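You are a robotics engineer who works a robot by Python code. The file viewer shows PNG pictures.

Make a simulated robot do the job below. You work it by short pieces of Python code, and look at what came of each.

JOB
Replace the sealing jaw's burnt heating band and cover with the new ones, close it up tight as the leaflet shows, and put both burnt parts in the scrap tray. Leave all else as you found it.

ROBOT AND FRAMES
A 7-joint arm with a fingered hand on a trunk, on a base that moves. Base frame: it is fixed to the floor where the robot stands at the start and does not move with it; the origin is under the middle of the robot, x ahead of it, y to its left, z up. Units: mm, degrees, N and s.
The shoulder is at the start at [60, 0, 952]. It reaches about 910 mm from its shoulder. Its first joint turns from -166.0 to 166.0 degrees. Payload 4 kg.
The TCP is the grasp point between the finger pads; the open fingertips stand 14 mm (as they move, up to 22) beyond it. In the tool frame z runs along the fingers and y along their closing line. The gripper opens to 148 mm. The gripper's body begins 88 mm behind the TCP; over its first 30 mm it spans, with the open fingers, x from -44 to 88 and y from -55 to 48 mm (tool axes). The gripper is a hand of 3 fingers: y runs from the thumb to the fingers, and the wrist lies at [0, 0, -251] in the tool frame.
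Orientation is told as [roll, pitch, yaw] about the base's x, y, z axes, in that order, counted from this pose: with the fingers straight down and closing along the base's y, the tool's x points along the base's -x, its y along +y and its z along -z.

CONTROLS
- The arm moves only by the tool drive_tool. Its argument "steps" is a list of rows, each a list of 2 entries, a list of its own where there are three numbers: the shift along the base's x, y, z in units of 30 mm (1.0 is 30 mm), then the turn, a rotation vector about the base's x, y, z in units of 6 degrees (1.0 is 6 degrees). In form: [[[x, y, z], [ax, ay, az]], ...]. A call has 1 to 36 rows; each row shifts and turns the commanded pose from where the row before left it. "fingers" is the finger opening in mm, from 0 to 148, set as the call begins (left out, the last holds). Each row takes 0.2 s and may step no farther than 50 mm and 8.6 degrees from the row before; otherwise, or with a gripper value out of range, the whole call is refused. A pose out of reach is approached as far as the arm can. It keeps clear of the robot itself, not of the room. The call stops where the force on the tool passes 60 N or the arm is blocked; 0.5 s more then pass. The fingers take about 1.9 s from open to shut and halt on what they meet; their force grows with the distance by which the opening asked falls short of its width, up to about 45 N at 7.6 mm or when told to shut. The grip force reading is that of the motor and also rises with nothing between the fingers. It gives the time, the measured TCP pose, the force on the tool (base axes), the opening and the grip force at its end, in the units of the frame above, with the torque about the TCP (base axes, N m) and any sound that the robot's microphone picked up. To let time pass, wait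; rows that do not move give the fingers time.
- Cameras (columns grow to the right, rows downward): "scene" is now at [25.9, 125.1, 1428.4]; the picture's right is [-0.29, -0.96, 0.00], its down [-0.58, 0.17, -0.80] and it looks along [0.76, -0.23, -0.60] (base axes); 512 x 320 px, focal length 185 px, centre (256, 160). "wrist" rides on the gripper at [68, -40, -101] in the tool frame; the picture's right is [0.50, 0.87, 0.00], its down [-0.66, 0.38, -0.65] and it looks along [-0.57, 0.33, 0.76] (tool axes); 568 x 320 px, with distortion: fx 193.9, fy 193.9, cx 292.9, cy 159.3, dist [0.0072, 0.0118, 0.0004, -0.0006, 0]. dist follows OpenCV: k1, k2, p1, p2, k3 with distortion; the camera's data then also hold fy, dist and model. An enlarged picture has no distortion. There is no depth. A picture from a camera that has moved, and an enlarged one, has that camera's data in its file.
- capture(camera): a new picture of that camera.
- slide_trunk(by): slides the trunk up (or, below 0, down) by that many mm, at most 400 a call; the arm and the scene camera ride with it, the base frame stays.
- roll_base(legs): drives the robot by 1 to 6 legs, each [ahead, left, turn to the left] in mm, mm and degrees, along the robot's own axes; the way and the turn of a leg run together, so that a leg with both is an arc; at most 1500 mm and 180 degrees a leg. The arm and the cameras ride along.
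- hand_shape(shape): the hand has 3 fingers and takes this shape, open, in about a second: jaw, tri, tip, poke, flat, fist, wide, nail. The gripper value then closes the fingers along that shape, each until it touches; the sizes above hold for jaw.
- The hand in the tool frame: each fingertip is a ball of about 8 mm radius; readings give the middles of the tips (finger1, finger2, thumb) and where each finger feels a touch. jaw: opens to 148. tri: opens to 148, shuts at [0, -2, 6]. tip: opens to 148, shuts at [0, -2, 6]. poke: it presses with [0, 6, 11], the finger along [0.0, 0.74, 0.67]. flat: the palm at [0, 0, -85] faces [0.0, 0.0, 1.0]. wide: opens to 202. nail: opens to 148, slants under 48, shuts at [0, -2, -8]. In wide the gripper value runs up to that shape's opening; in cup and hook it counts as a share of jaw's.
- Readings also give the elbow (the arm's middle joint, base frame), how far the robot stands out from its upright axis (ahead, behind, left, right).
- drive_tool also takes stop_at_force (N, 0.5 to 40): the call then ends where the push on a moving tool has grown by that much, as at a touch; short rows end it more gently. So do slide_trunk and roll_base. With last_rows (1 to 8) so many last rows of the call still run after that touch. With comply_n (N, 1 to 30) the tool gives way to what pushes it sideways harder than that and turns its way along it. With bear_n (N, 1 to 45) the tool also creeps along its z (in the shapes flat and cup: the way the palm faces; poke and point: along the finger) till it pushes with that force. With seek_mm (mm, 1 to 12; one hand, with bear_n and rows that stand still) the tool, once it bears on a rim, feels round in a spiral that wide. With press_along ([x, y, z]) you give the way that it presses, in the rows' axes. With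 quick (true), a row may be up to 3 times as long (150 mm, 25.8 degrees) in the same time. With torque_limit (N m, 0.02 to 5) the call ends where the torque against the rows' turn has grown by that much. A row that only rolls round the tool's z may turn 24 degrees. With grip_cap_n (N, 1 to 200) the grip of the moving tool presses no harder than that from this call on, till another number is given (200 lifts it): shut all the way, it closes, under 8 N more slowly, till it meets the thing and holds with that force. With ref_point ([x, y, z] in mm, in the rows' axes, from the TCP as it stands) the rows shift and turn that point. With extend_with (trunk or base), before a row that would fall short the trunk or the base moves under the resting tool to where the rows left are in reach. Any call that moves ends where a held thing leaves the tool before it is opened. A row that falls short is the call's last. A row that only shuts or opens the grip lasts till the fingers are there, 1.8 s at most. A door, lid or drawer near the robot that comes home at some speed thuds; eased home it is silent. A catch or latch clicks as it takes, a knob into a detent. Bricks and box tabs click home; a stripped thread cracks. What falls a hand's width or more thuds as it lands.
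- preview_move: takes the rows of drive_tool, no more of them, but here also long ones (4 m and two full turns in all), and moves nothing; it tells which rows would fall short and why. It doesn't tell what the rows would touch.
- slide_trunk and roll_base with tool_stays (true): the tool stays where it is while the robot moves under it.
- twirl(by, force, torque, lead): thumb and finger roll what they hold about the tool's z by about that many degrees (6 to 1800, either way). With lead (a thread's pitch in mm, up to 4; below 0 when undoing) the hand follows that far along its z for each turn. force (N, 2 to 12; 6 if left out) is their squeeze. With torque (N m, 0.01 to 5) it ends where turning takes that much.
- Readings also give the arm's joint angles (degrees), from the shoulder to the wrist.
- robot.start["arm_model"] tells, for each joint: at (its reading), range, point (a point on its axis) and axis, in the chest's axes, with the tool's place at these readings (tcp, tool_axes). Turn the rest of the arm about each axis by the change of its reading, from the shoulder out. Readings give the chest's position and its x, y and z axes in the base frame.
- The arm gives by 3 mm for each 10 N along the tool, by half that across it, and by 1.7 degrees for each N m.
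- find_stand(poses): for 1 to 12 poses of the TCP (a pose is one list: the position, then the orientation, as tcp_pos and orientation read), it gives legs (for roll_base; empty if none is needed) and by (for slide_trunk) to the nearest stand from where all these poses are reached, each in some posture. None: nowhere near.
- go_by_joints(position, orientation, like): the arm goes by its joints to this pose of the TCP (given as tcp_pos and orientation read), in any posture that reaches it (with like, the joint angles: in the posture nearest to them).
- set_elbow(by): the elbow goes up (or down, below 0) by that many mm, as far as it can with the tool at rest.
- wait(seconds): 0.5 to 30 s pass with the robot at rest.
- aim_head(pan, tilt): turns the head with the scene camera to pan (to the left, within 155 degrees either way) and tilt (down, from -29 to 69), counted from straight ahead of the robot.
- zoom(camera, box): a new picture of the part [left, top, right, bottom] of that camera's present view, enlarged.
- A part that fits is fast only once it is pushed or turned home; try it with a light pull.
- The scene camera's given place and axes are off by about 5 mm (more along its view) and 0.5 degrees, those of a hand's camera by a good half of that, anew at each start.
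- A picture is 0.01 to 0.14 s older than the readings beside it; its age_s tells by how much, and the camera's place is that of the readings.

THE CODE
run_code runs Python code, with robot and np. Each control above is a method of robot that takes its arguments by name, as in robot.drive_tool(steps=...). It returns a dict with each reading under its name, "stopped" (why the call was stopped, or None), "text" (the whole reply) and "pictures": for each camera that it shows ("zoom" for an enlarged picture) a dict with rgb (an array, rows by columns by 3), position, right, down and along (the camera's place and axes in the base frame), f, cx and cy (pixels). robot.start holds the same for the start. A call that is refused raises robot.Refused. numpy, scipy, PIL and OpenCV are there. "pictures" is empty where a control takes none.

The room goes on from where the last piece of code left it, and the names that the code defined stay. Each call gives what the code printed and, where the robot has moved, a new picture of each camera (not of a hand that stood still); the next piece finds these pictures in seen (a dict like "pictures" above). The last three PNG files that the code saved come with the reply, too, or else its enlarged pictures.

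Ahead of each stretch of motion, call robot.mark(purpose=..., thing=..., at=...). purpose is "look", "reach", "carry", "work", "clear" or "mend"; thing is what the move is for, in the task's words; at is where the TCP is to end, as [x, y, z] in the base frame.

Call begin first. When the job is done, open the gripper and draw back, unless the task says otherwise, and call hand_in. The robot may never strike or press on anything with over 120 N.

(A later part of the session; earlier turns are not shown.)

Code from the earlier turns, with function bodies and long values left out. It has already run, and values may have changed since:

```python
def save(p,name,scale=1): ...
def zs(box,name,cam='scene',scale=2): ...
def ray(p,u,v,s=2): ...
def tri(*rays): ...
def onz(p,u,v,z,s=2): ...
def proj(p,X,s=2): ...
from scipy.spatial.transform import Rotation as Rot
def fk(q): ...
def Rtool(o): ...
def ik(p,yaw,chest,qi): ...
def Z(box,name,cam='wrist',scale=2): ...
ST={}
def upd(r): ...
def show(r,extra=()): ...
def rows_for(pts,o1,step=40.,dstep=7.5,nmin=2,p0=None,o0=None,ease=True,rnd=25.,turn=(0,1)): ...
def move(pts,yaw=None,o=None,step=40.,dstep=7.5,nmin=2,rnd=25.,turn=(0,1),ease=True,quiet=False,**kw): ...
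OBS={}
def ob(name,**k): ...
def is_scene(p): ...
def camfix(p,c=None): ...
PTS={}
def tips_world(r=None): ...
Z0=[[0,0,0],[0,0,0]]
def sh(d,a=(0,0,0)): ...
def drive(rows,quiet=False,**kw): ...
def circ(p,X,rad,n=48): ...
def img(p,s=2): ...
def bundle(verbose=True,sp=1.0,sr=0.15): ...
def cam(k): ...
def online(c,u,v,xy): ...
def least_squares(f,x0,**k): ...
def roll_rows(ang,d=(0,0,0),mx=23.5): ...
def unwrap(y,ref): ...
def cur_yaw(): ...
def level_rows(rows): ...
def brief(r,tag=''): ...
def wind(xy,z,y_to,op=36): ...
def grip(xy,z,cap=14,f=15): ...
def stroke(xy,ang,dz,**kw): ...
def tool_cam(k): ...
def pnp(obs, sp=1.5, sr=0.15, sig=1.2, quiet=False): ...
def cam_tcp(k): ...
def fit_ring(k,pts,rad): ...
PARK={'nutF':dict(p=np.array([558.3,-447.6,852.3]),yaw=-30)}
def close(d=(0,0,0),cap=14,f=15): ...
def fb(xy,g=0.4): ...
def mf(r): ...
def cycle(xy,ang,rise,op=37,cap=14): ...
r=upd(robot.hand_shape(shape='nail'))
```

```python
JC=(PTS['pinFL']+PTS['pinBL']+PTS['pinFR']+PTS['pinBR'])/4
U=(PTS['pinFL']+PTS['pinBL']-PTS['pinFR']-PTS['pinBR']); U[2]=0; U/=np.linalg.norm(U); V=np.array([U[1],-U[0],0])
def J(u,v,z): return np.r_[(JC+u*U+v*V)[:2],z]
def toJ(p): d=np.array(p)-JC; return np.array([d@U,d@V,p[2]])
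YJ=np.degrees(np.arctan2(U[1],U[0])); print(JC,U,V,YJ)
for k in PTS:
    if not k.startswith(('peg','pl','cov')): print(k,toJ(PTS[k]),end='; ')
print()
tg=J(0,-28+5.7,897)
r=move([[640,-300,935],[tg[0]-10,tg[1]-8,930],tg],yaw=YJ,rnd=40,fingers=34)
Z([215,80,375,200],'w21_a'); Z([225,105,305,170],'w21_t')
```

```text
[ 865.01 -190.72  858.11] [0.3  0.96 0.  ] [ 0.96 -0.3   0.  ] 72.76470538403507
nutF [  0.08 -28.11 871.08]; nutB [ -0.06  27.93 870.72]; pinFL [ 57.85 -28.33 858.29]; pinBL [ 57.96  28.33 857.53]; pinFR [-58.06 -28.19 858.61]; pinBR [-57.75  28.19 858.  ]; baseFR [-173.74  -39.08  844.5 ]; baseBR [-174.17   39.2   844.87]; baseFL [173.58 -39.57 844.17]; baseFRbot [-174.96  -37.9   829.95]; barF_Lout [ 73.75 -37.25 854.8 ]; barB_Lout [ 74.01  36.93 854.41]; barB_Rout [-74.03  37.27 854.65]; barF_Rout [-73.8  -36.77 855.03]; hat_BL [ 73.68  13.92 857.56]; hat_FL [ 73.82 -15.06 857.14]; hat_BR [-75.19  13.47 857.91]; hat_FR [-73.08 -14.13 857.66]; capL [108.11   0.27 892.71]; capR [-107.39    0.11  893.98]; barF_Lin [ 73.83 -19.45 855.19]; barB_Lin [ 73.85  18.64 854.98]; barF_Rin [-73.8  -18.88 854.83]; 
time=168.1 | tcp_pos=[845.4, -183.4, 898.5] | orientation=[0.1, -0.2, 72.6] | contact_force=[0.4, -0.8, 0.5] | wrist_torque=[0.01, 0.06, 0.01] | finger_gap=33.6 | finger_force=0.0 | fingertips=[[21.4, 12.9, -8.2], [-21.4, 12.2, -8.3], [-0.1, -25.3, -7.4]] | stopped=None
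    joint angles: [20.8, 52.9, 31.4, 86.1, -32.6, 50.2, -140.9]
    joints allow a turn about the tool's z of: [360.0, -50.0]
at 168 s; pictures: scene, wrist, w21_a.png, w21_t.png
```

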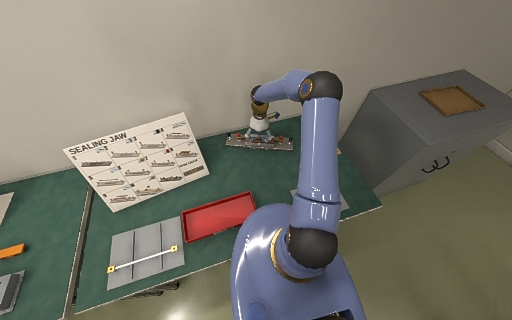

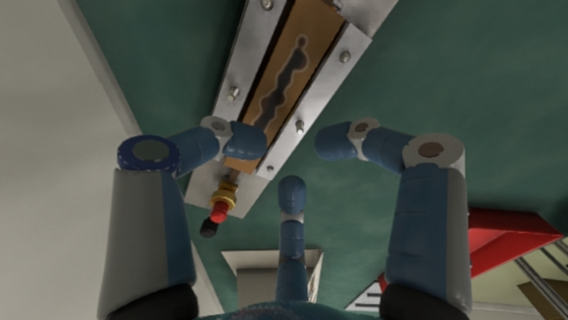

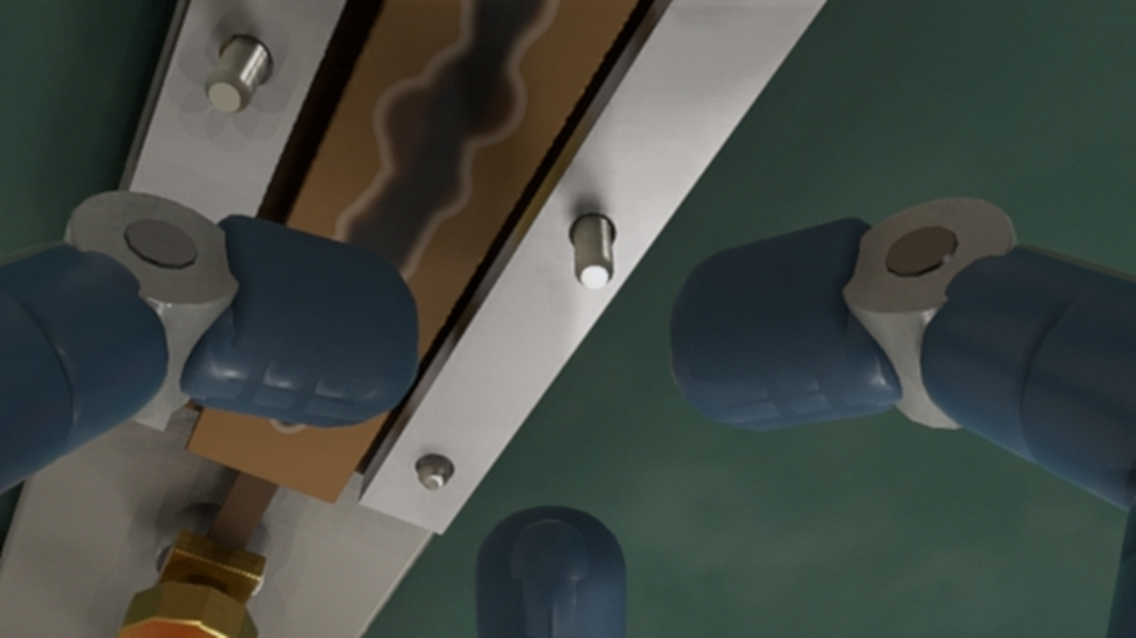

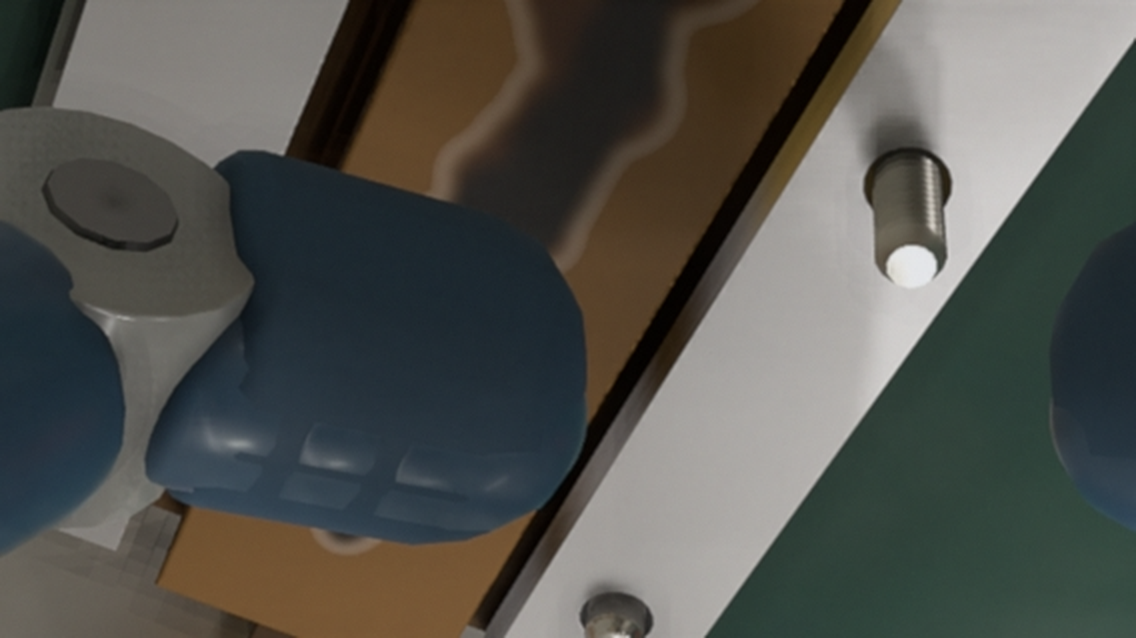

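```python
ob('studF',w21_a=(594,276),w21_t=(911,265),w15_c=(845,253)); ob('studB',w21_a=(224,97)); ob('pinFL',w21_a=(435,481))
YA=YJ-180
tg=J(0,-75,915)
robot.mark(purpose='reach',thing='front clamp bar (by its ends)',at=tg.tolist())
d=tg-ST['p']
r=drive(roll_rows(YA-ST['o'][2],d,mx=16),quiet=True); brief(r)
r=upd(robot.hand_shape(shape='wide')); show(r)
```

```text
Traceback (most recent call last):
  File "code55", line 7, in <module>
    r=drive(roll_rows(YA-ST['o'][2],d,mx=16),quiet=True); brief(r)
  File "code24", line 5, in drive
    r=upd(robot.drive_tool(steps=rows,**kw))
          ~~~~~~~~~~~~~~~~^^^^^^^^^^^^^^^^^
Refused: row 2 steps farther than a row can; nothing moved
at 168 s; pictures: scene, wrist
```

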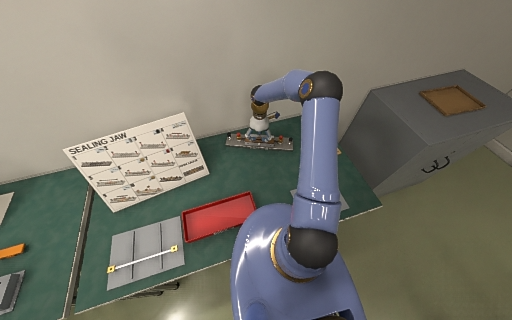

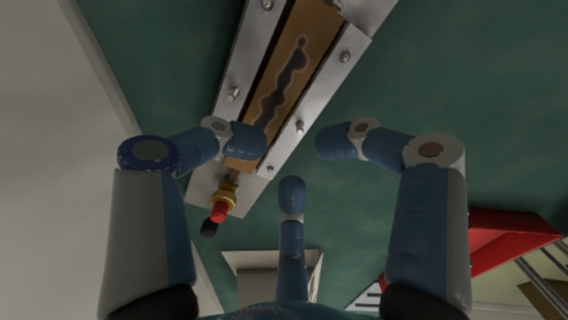

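```python
CMD={'p':J(0,-22.3,897)*0.5+ST['p']*0.5,'R':Rot.from_euler('xyz',[0,0,72.7],degrees=True)}
def cmd_o():
    e=CMD['R'].as_euler('xyz',degrees=True); e[2]=unwrap(e[2],cur_yaw()); return e
def drive(rows,quiet=False,gain=0.2,**kw):
    r=upd(robot.drive_tool(steps=rows,**kw))
    if r['stopped'] or 'bear_n' in kw or 'comply_n' in kw:
        CMD['p']=ST['p'].copy()
        if 'torque_limit' in kw or 'comply_n' in kw:
            e=CMD['R'].as_euler('xyz',degrees=True); e[2]=ST['o'][2]; CMD['R']=Rot.from_euler('xyz',e,degrees=True)
    else:
        for d,a in rows:
            CMD['p']=CMD['p']+np.array(d)*30; CMD['R']=Rot.from_rotvec(np.radians(np.array(a)*6))*CMD['R']
        if np.linalg.norm(mf(r))<2.5:
            CMD['p']=CMD['p']+gain*(ST['p']-CMD['p'])
            dr=(Rot.from_euler('xyz',ST['o'],degrees=True)*CMD['R'].inv()).as_rotvec(); CMD['R']=Rot.from_rotvec(dr*gain)*CMD['R']
    if not quiet: show(r); print('    cmd',CMD['p'],cmd_o())
    return r
def move(pts,yaw=None,o=None,step=40.,dstep=8.3,nmin=2,rnd=25.,turn=(0,1),tail=0,quiet=False,pre=(),**kw):
    if np.ndim(pts)==1: pts=[pts]
    pts=[np.array(p,float) for p in pts]; o0=cmd_o()
    if o is None: o=[0,0,o0[2] if yaw is None else yaw]
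    if tail: pts[-1]=pts[-1]+[0,0,tail]
    p0=CMD['p']+sum((np.array(d)*30 for d,a in pre),np.zeros(3))
    rows=list(pre)+rows_for(pts,o,step,dstep,nmin,p0=p0,o0=o0,rnd=rnd,turn=turn)
    if tail: rows+=[sh([0,0,-tail*w]) for w in (0.45,0.3,0.15,0.1)]
    if len(rows)>36:
        k=len(rows)//2; fg={a:b for a,b in kw.items() if a in('fingers','grip_cap_n')}
        drive(rows[:k],quiet=True,gain=0,**fg); rows=rows[k:]
    return drive(rows,quiet=quiet,gain=0.15,**kw)
r=move(tg,yaw=YA)
r=upd(robot.hand_shape(shape='wide')); show(r)
```

```text
time=173.4 | tcp_pos=[793.6, -169.1, 915.8] | orientation=[0.0, 0.2, -107.5] | contact_force=[-0.2, -0.3, -0.3] | wrist_torque=[0.01, 0.01, 0.0] | finger_gap=34.0 | finger_force=0.0 | fingertips=[[21.4, 12.9, -8.2], [-21.0, 11.8, -7.5], [-0.1, -25.3, -7.4]] | stopped=None
    joint angles: [-8.7, 39.9, -10.1, 100.1, 10.1, 40.7, 11.0]
    joints allow a turn about the tool's z of: [200.0, -240.0]
    cmd [ 793.41 -168.59  915.12] [   0.      0.03 -107.28]
time=174.3 | tcp_pos=[793.7, -168.9, 915.8] | orientation=[0.1, 0.1, -107.3] | contact_force=[-0.4, 0.0, -0.4] | wrist_torque=[0.02, -0.02, 0.01] | finger_gap=198.7 | finger_force=0.0 | fingertips=[[94.0, 53.2, -9.9], [-93.7, 54.7, -11.1], [0.1, -103.8, -11.0]] | stopped=None
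    joint angles: [-8.7, 39.9, -10.1, 100.1, 10.1, 40.7, 10.9]
at 174 s; pictures: scene, wrist
```

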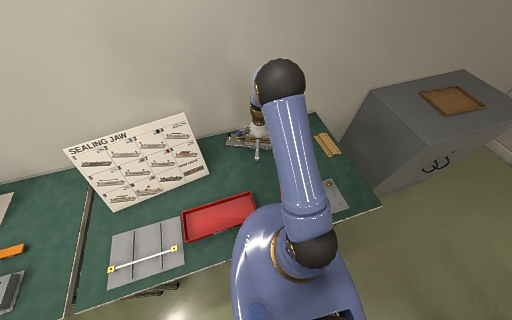

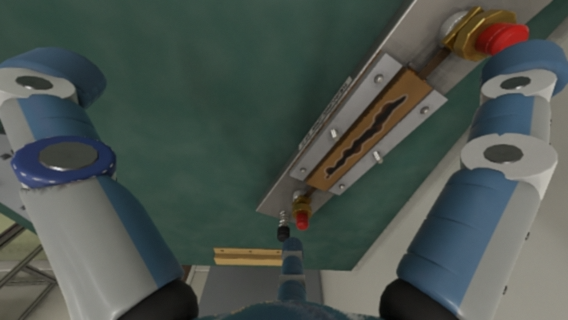

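```python
r=move(J(0,-75.3,868),tail=5,step=15,fingers=184)
T=tips_world(); print([toJ(t) for t in T])
Z([270,30,480,230],'w22_a'); Z([465,25,568,110],'w22_f')
```

```text
time=176.0 | tcp_pos=[791.7, -167.2, 869.2] | orientation=[0.0, 0.1, -107.3] | contact_force=[0.5, 0.7, -0.4] | wrist_torque=[0.01, -0.01, -0.02] | finger_gap=183.2 | finger_force=0.1 | fingertips=[[86.0, 51.0, -6.3], [-86.9, 51.2, -5.9], [-0.9, -100.2, -5.8]] | stopped=None
    joint angles: [-7.9, 45.5, -8.8, 100.1, 11.1, 35.2, 10.2]
    joints allow a turn about the tool's z of: [200.0, -240.0]
    cmd [ 792.88 -168.23  868.18] [   0.      0.01 -107.28]
[array([ 86.67, -25.89, 875.65]), array([-86.23, -25.88, 874.95]), array([  -0.05, -177.18,  875.  ])]
at 176 s; pictures: scene, wrist, w22_a.png, w22_f.png
```

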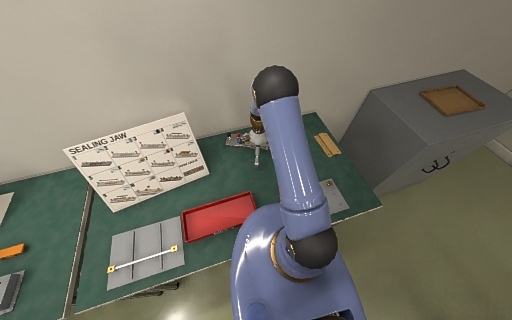

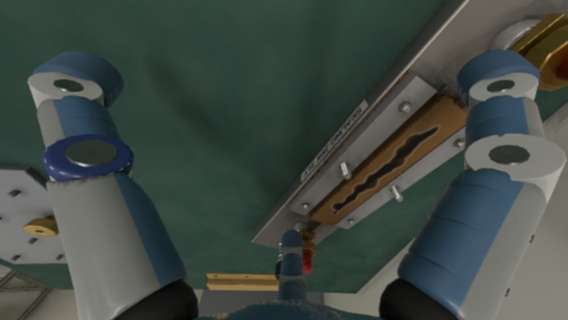

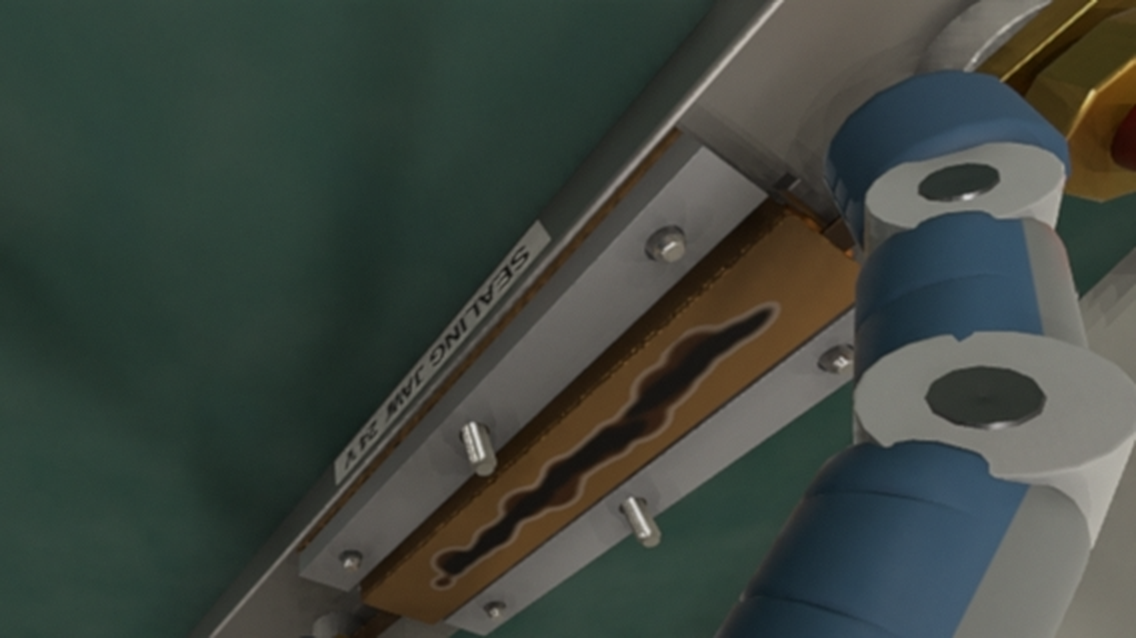

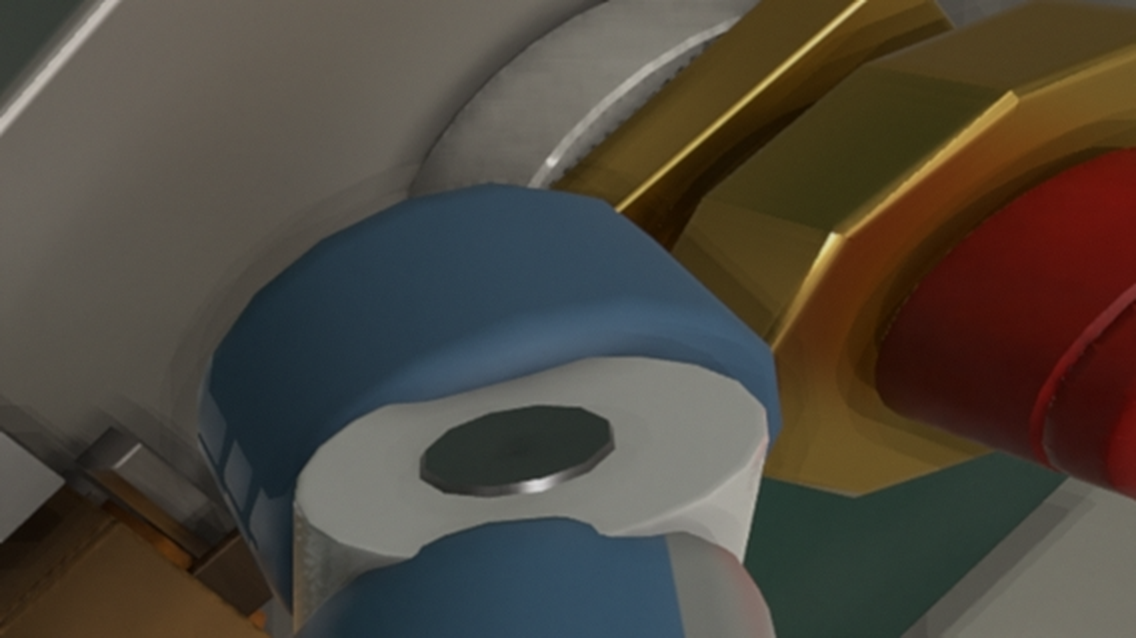

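```python
pnp([('w22_a',(672,252),'pinFL'),('w22_a',(352,564),'pinFR'),('w22_a',(495,613),'pinBR'),('w22_a',(843,364),'pinBL')])
t,e=cam_tcp('w22_a'); print(toJ(t),e)
c=cam('w22_a'); R=Rtool(e)
nrm=np.array([0.5,-0.866,0]); rad=np.array([0.866,0.5,0])
for (u,v),off in (((958,182),9),((985,397),11)):
    o,d=ray(c,u,v); o=R.T@(o-t); d=R.T@d; x=o+d*(off-o@nrm)/(d@nrm); print('joint r,z',x@rad,x[2])
print('bar corners',[toJ(onz(c,u,v,854.8)) for u,v in [(705,146),(768,195),(300,573),(347,593)]])
print('bar bottom',toJ(online(c,683,133,onz(c,705,146,854.8))),toJ(online(c,677,127,onz(c,705,146,854.8))))
```

```text
pose fix [-0.74  0.67  1.23] [-0.09 -0.02  0.1 ] res [-0.48 -1.07 -0.91  0.69  2.01 -0.17 -0.21  0.87]
[  0.01 -76.52 871.1 ] [   0.1     0.08 -107.28]
joint r,z 92.5622075948611 -26.183961705560904
joint r,z 74.64625724655033 -56.261887288043134
bar corners [array([ 74.07, -37.16, 854.8 ]), array([ 74.04, -19.34, 854.8 ]), array([-73.89, -37.  , 854.8 ]), array([-76.08, -18.35, 854.8 ])]
bar bottom [ 73.82 -37.15 846.73] [ 74.06 -37.16 843.81]
at 176 s; pictures: none, as the robot has not moved
```

```python
r=drive([sh(0.7*V+[0,0,-5]),sh([0,0,-5]),sh([0,0,-4]),sh([0,0,-2.5]),sh([0,0,-1.5]),sh([0,0,-1.0]),Z0],fingers=181,stop_at_force=3)
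print([toJ(t) for t in tips_world()])
r=drive([Z0]*5,fingers=166,grip_cap_n=10)
print([toJ(t) for t in tips_world()])
Z([270,60,520,260],'w23_a'); Z([235,120,285,160],'s23',cam='scene')
```

```text
time=177.6 | tcp_pos=[792.8, -168.0, 849.8] | orientation=[0.0, 0.1, -107.3] | contact_force=[-0.4, 0.2, -0.2] | wrist_torque=[0.01, 0.01, -0.04] | finger_gap=181.7 | finger_force=0.1 | fingertips=[[86.0, 48.9, -4.9], [-86.4, 49.3, -4.9], [-0.4, -97.9, -5.3]] | stopped=None
    joint angles: [-7.5, 48.0, -8.3, 99.4, 11.4, 33.3, 10.0]
    joints allow a turn about the tool's z of: [200.0, -240.0]
    cmd [ 793.4  -168.35  849.3 ] [   0.      0.03 -107.28]
[array([ 86.24, -26.7 , 854.85]), array([-86.16, -26.49, 854.55]), array([   0.01, -173.6 ,  855.1 ])]
time=179.9 | tcp_pos=[793.5, -167.7, 853.6] | orientation=[0.4, -0.1, -107.4] | contact_force=[-1.3, 0.1, 4.0] | wrist_torque=[-0.09, -0.15, -0.04] | finger_gap=168.4 | finger_force=0.1 | fingertips=[[80.8, 45.8, -0.8], [-81.2, 45.6, -0.7], [0.7, -91.1, -0.6]] | stopped=None
    mean force: [0.77, -0.49, 2.92]
    touch: [[75.5, 45.2, -1.1], [-75.6, 45.2, -1.4], -]
    joint angles: [-7.7, 47.8, -8.4, 99.6, 11.4, 33.0, 10.1]
    joints allow a turn about the tool's z of: [200.0, -240.0]
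    cmd [ 793.4  -168.35  849.3 ] [   0.      0.03 -107.28]
[array([ 81.47, -29.09, 854.58]), array([-80.53, -29.75, 854.76]), array([   1.76, -166.21,  853.56])]
at 180 s; pictures: scene, wrist, w23_a.png, s23.png
```

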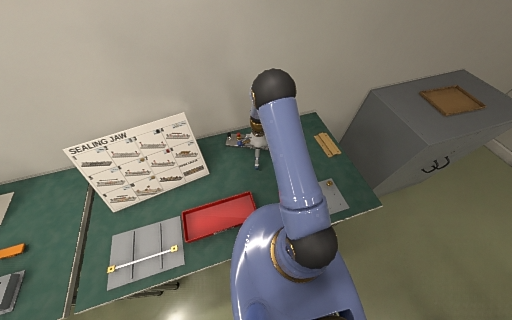

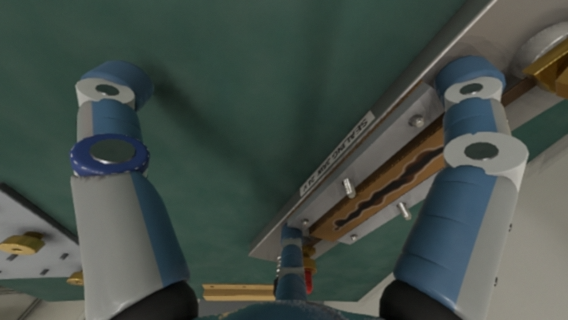

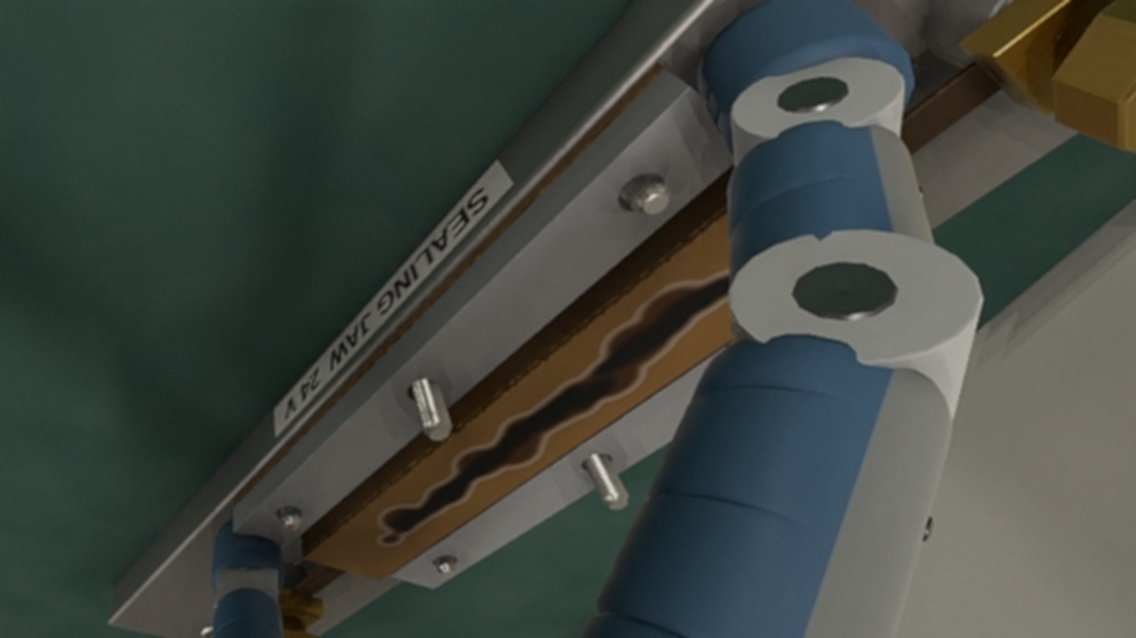

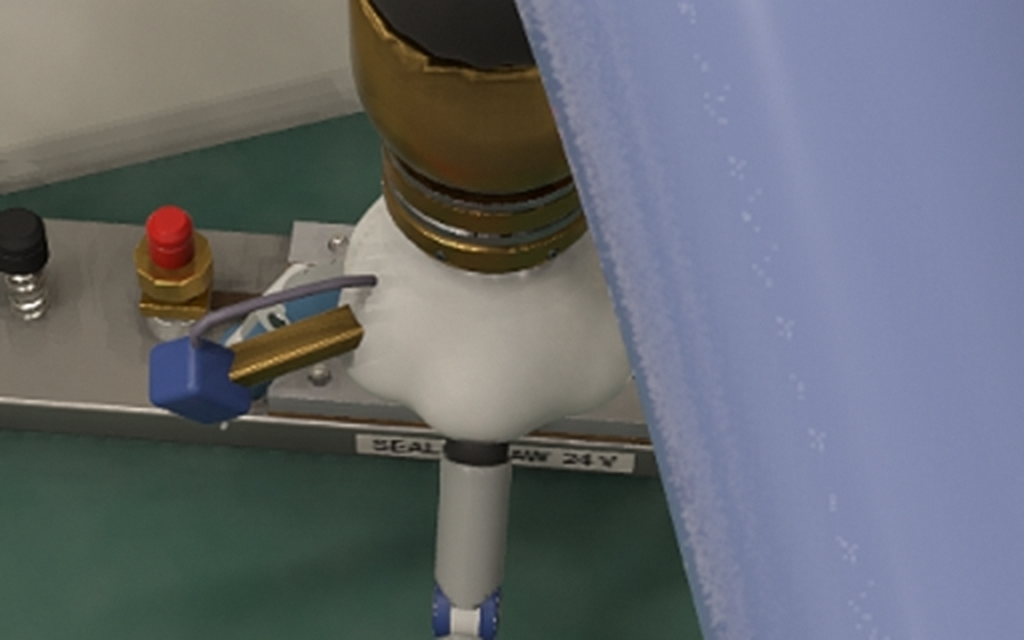

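```python
pnp([('w23_a',(655,203),'pinFL'),('w23_a',(292,523),'pinFR'),('w23_a',(445,569),'pinBR'),('w23_a',(112,623),'baseFR')])
t,e=cam_tcp('w23_a'); print(toJ(t),e)
print([toJ(t+Rtool(e)@np.array(f)) for f in ST['r']['fingertips']])
Z([405,35,515,125],'w23_f'); Z([260,200,335,260],'w23_g')
```

```text
pose fix [-1.35 -0.79  0.63] [-0.13  0.02  0.09] res [-1.32 -0.17  0.07  1.05  3.52 -0.04 -1.94 -0.86]
[  0.36 -75.18 852.52] [   0.48    0.04 -107.38]
[array([ 81.05, -29.19, 853.76]), array([-80.95, -29.78, 853.55]), array([   1.29, -166.28,  852.36])]
at 180 s; pictures: w23_f.png, w23_g.png
```

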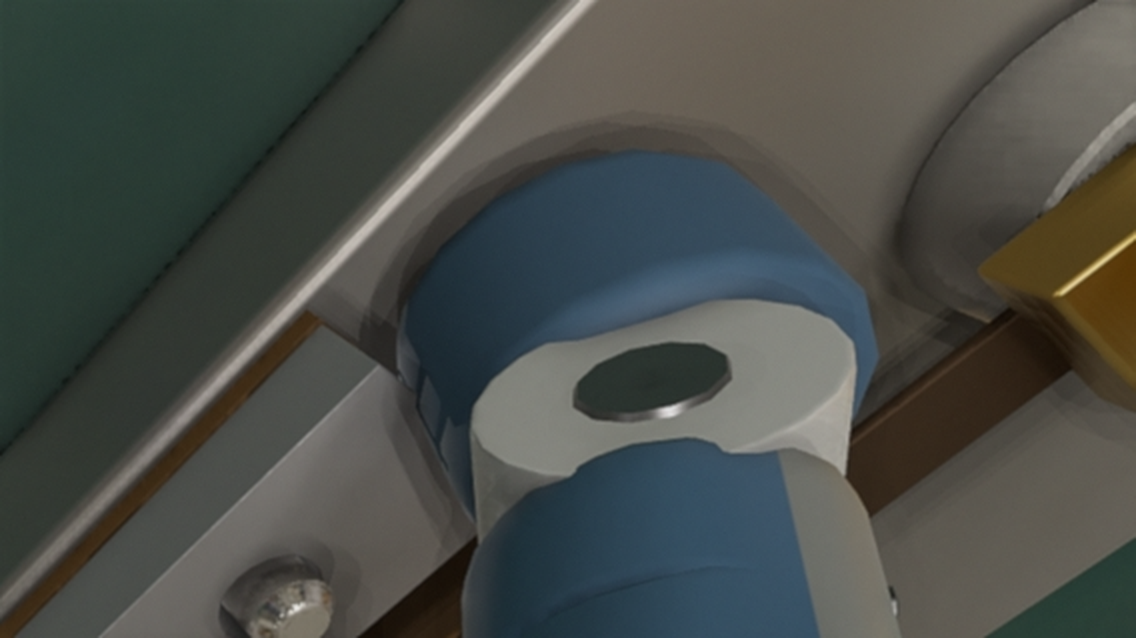

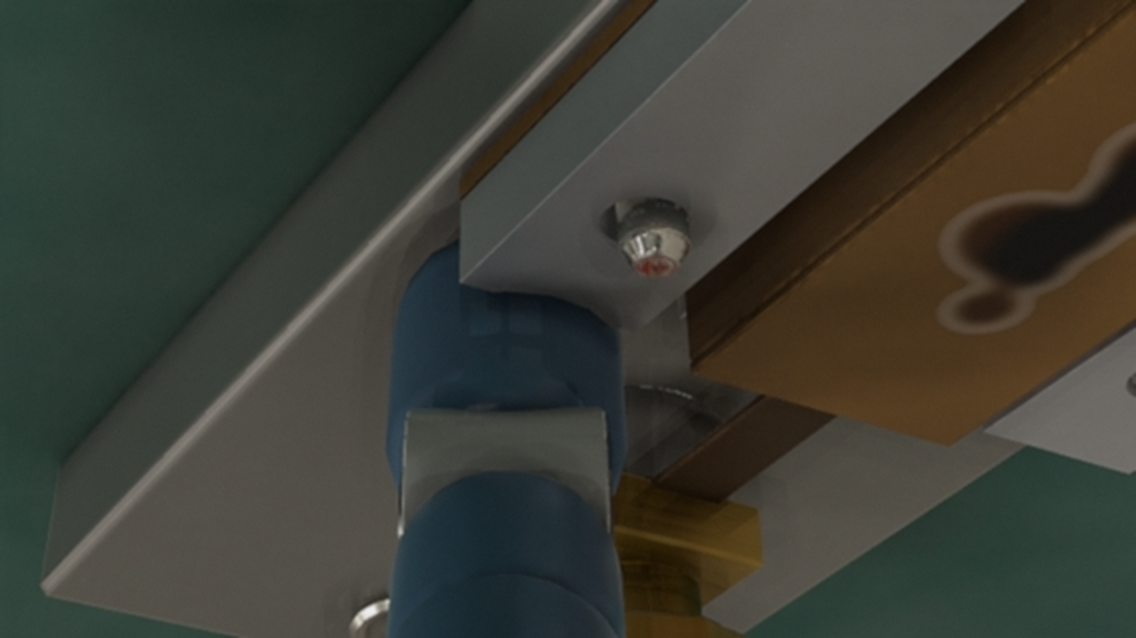

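```python
robot.mark(purpose='carry',thing='front clamp bar',at=[505,345,850])
r=drive([sh([0,0,1.5])]*4+[sh([0,0,2.5])]*6+[Z0,Z0],stop_at_force=8)
Z([270,40,520,260],'w24_a')
```

```text
time=182.8 | tcp_pos=[792.9, -168.3, 871.7] | orientation=[0.0, 0.1, -107.4] | contact_force=[0.0, -1.0, 0.0] | wrist_torque=[0.02, -0.01, -0.02] | finger_gap=167.0 | finger_force=0.0 | fingertips=[[80.0, 44.8, -0.6], [-80.7, 45.3, 0.1], [0.4, -89.8, 0.5]] | stopped=None
    mean force: [0.22, 0.08, -0.37]
    touch: [[73.9, 45.3, -2.0], [-74.6, 44.6, -2.0], -]
    joint angles: [-8.9, 45.6, -10.3, 99.7, 12.8, 35.8, 8.9]
    joints allow a turn about the tool's z of: [200.0, -240.0]
    cmd [ 793.3  -168.34  870.58] [   0.      0.05 -107.31]
at 183 s; pictures: scene, wrist, w24_a.png
```

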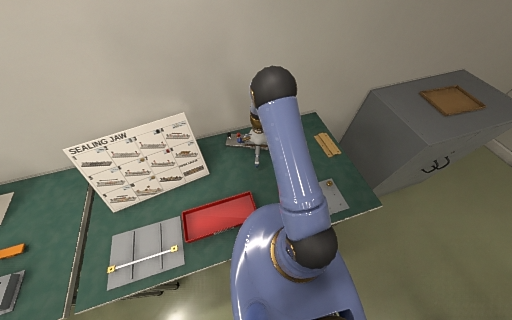

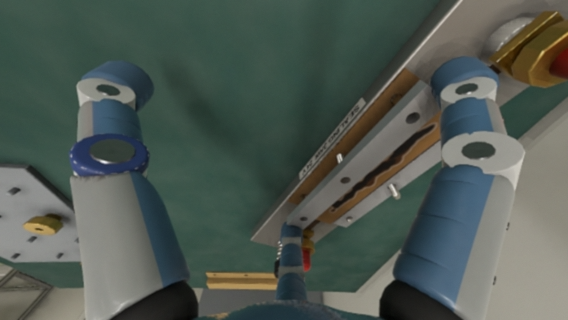

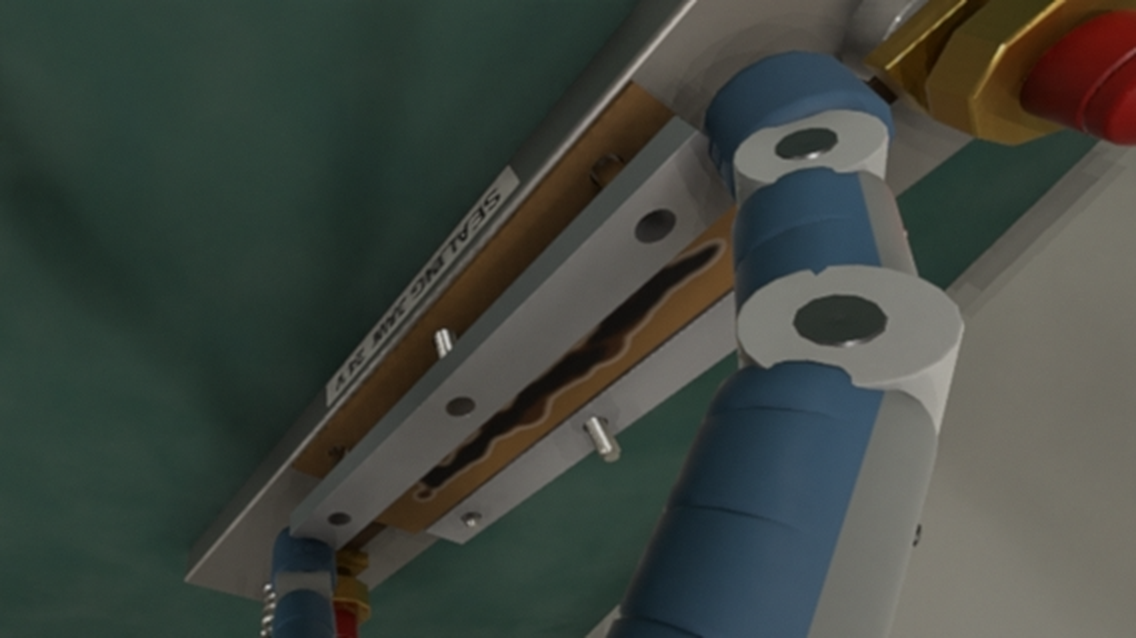

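```python
ps=Z([100,205,195,295],'s_rest',cam='scene')
c=cam('s_rest')
print('pb rails',[onz(cam('pb'),u,v,842) for u,v in [(335,185),(415,487),(543,117),(637,408)]])
print('pb band',[onz(cam('pb'),u,v,846) for u,v in [(237,434),(712,267)]])
print('plate',[onz(cam('pb'),u,v,834) for u,v in [(168,233),(244,579),(817,371),(700,56)]])
print('leaf',[onz(cam('pb'),u,v,830) for u,v in [(125,72),(290,0)]])
t,e=cam_tcp('w24_a'); R=Rtool(e); c=cam('w24_a')
for z in (873,874,875): print([R.T@(onz(c,u,v,z)-t) for u,v in [(656,226),(460,407),(339,519)]])
```

```text
pb rails [array([524.53, 393.54, 842.  ]), array([361.06, 376.6 , 842.  ]), array([533.8 , 294.12, 842.  ]), array([370.47, 277.16, 842.  ])]
pb band [array([406.68, 447.21, 846.  ]), array([428.39, 231.33, 846.  ])]
plate [array([526.5 , 474.23, 834.  ]), array([343.47, 455.33, 834.  ]), array([369.16, 197.19, 834.  ]), array([552.43, 216.54, 834.  ])]
leaf [array([627.26, 489.61, 830.  ]), array([647.29, 407.66, 830.  ])]
[array([57.49, 45.19, -0.3 ]), array([-0.77, 45.14, -0.58]), array([-58.44,  45.16,  -0.85])]
[array([57.63, 44.32, -1.3 ]), array([-0.03, 44.27, -1.57]), array([-57.11,  44.29,  -1.84])]
[array([57.76, 43.45, -2.3 ]), array([ 0.71, 43.39, -2.57]), array([-55.79,  43.41,  -2.83])]
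at 183 s; pictures: s_rest.png
```

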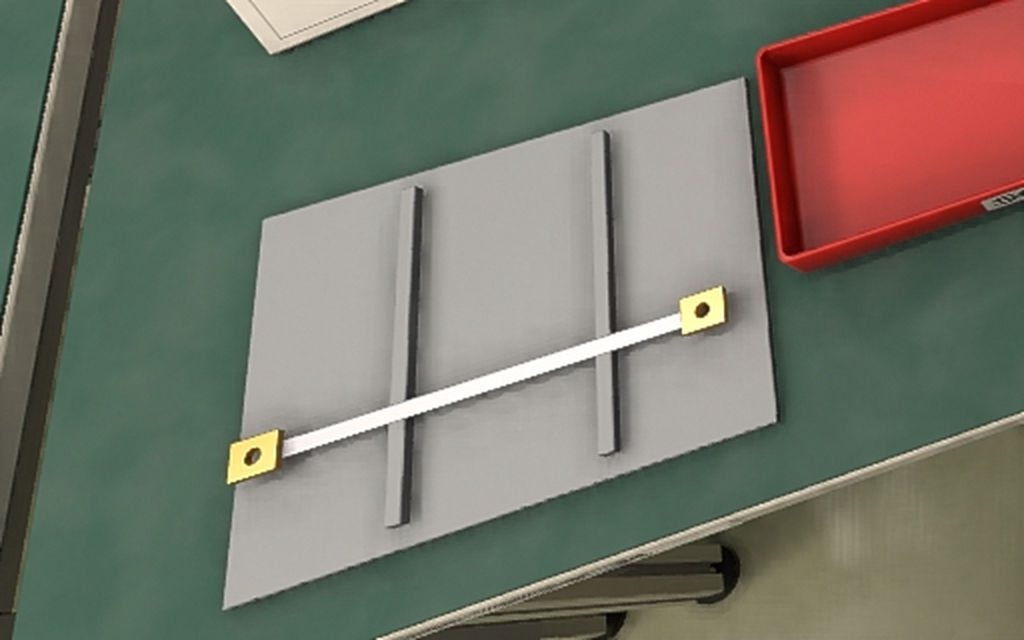

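```python
ob('bandL',pb=(237,434),s_rest=(253,456)); ob('bandR',pb=(712,267),s_rest=(703,310))
ob('restFL',pb=(244,579),s_rest=(223,608)); ob('restFR',pb=(817,371),s_rest=(777,421)); ob('restBR',pb=(700,56),s_rest=(744,78)); ob('restBL',pb=(168,233),s_rest=(263,219))
for n in ('bandL','bandR','restFL','restFR','restBR','restBL'): print(n,tri(*[ray(cam(k),*uv) for k,uv in OBS[n].items()]))
RA=np.array([np.cos(np.radians(5.9)),np.sin(np.radians(5.9)),0]); RB=np.array([-RA[1],RA[0],0]); R0=np.array([365.8,326.9,0])
tg=R0+RA*(146-45.2)+[0,0,875]
robot.mark(purpose='carry',thing='front clamp bar',at=[tg[0],tg[1],850])
p=CMD['p']
r=move([[p[0],p[1],930],[590,-30,930],[tg[0]+5,tg[1]-25,915],tg],yaw=-84.1,rnd=45,step=36,tail=6)
Z([230,20,530,290],'w25_a')
```

```text
bandL (array([405.16, 445.97, 848.38]), [0.3, 0.3])
bandR (array([427.24, 230.91, 847.68]), [0.2, 0.2])
restFL (array([343.94, 455.8 , 833.15]), [0.1, 0.1])
restFR (array([369.35, 197.19, 833.55]), [0.0, 0.0])
restBR (array([552.19, 216.39, 834.14]), [0.2, 0.2])
restBL (array([527.18, 474.68, 833.11]), [0.1, 0.1])
time=188.5 | tcp_pos=[465.6, 336.0, 875.5] | orientation=[0.0, -0.3, -84.0] | contact_force=[-0.1, 0.1, -1.0] | wrist_torque=[-0.01, 0.02, -0.01] | finger_gap=166.8 | finger_force=0.1 | fingertips=[[78.8, 46.3, 0.6], [-79.4, 44.3, 0.4], [0.4, -89.8, 0.5]] | stopped=None
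    touch: [[75.3, 44.5, -0.9], [-73.7, 44.6, -1.0], -]
    joint angles: [-75.5, 52.2, -3.2, 83.3, 3.4, 44.7, 65.4]
    joints allow a turn about the tool's z of: [140.0, -280.0]
    cmd [466.   337.07 875.08] [  0.    -0.04 -84.09]
at 189 s; pictures: scene, wrist, w25_a.png
```

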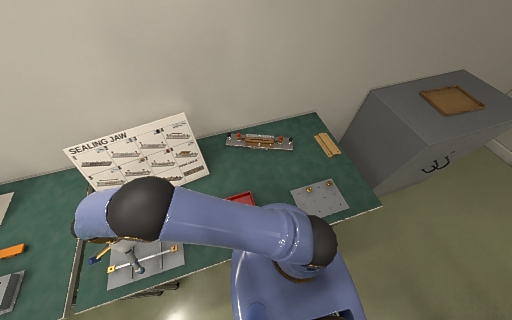

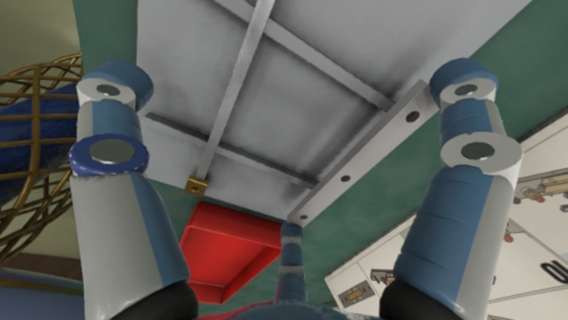

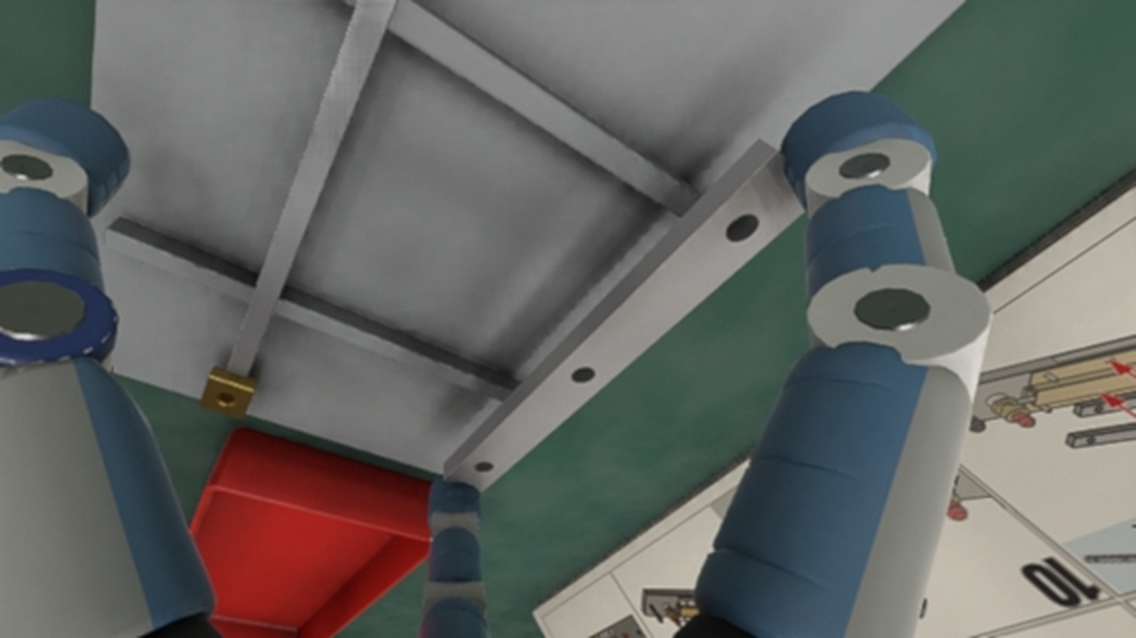

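```python
c=cam('w25_a'); b=onz(c,120,218,833.6); print(b,online(c,108,229,b))
Z([170,165,240,215],'w25_lug')
r=drive([sh([0,0,-5])]*3+[sh([0,0,-3])]+[sh([0,0,-1.2])]*9+[Z0],stop_at_force=2.5)
Z([230,20,530,290],'w26_a')
```

```text
[370.64 280.1  833.6 ] [370.77 280.05 840.75]
time=191.3 | tcp_pos=[465.4, 338.0, 851.2] | orientation=[0.2, -0.2, -84.1] | contact_force=[-0.2, -0.3, 0.8] | wrist_torque=[0.1, -0.04, -0.03] | finger_gap=168.1 | finger_force=0.1 | fingertips=[[78.4, 44.1, 0.1], [-80.1, 45.6, -0.4], [0.4, -89.8, 0.5]] | stopped=stopped in row 11: the force on the tool changed by as much as was asked; the commanded pose now lies on the row's line, as far along as the tool got
    touch: [[74.3, 45.0, -1.4], [-74.0, 46.9, -0.7], -]
    joint angles: [-75.4, 54.9, -3.1, 83.0, 3.4, 42.2, 65.4]
    joints allow a turn about the tool's z of: [140.0, -280.0]
    stopped in row 11: the force on the tool changed by as much as was asked; the commanded pose now lies on the row's line, as far along as the tool got
    cmd [465.4 338.  851.2] [  0.    -0.04 -84.09]
at 191 s; pictures: scene, wrist, w25_lug.png, w26_a.png
```

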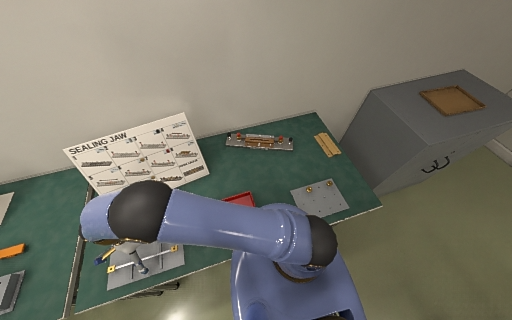

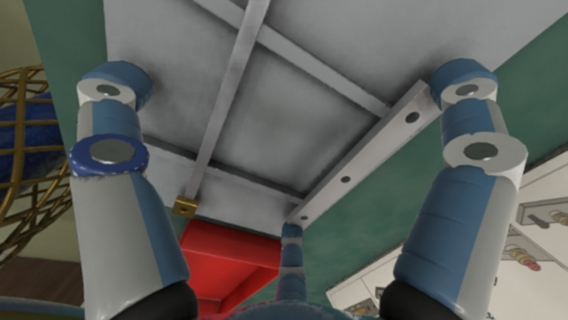

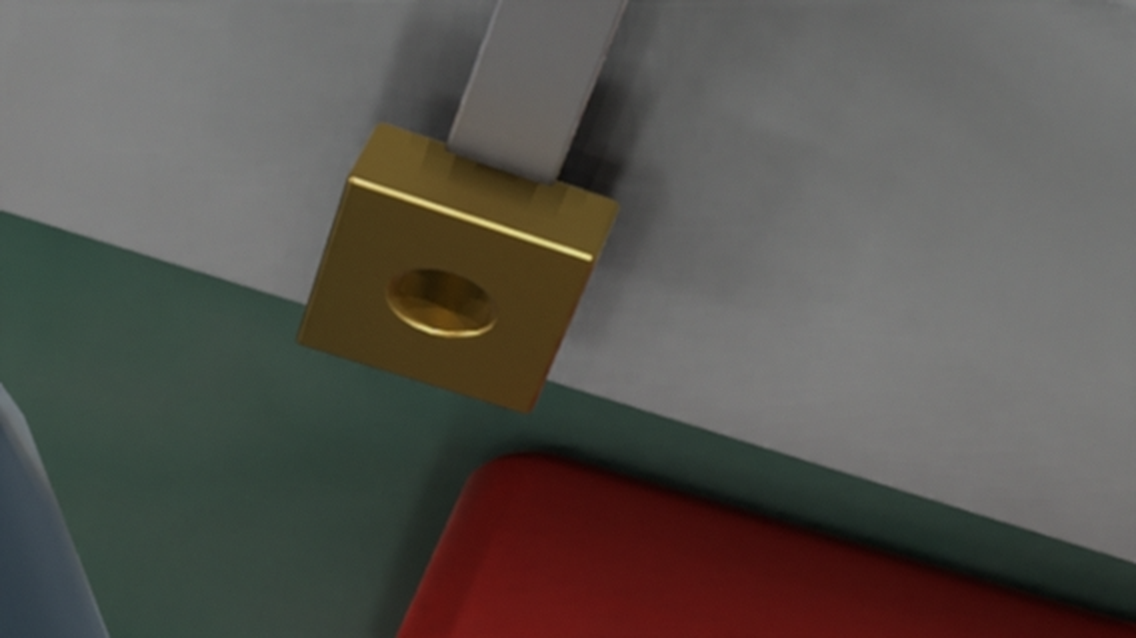

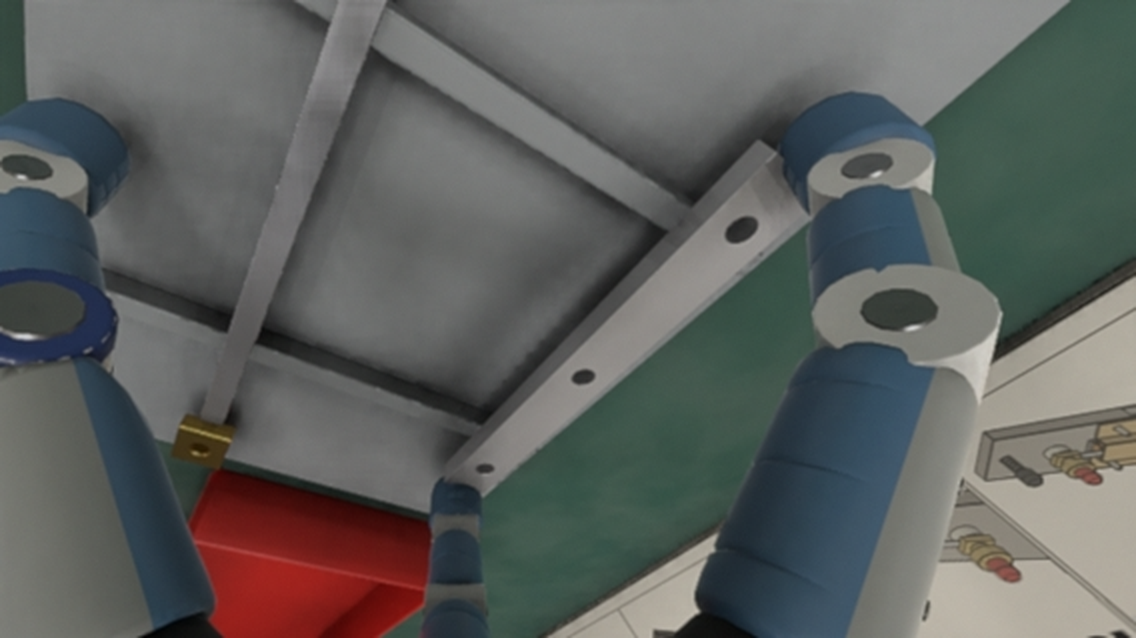

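```python
PARK['barF']=dict(p=np.array([465.8,337.3,851.0]),yaw=-84.1)
robot.mark(purpose='clear',thing='front clamp bar',at=[466,337,900])
r=drive([Z0,Z0,Z0,sh([0,0,4]),sh([0,0,10])],fingers=184,quiet=True); brief(r)
Z([230,20,530,290],'w27_a')
tg=J(0,-18.6,868)
robot.mark(purpose='reach',thing='back clamp bar (by its ends)',at=[tg[0],tg[1],851])
p=CMD['p']
r=move([[p[0],p[1]-5,925],[590,-30,930],[tg[0]-5,tg[1],925],tg],yaw=YA,rnd=45,step=42,tail=6)
Z([270,30,520,250],'w28_a')
```

```text
t 193.4 p [466.5 337.3 866.1] o [  0.1  -0.4 -84. ] F [-0.5  0.3 -0.2] Tz -0.04 gap 181.1 0.1  []
time=198.6 | tcp_pos=[847.8, -186.1, 868.3] | orientation=[0.0, -0.2, -107.1] | contact_force=[0.0, -0.6, 0.9] | wrist_torque=[0.02, 0.01, 0.03] | finger_gap=182.3 | finger_force=0.0 | fingertips=[[86.4, 49.9, -5.6], [-86.2, 50.0, -6.2], [-0.1, -100.0, -5.6]] | stopped=None
    joint angles: [-5.2, 52.5, -8.8, 85.0, 10.0, 43.4, 9.8]
    joints allow a turn about the tool's z of: [190.0, -220.0]
    cmd [ 847.32 -185.34  868.04] [   0.     -0.03 -107.22]
at 199 s; pictures: scene, wrist, w27_a.png, w28_a.png
```

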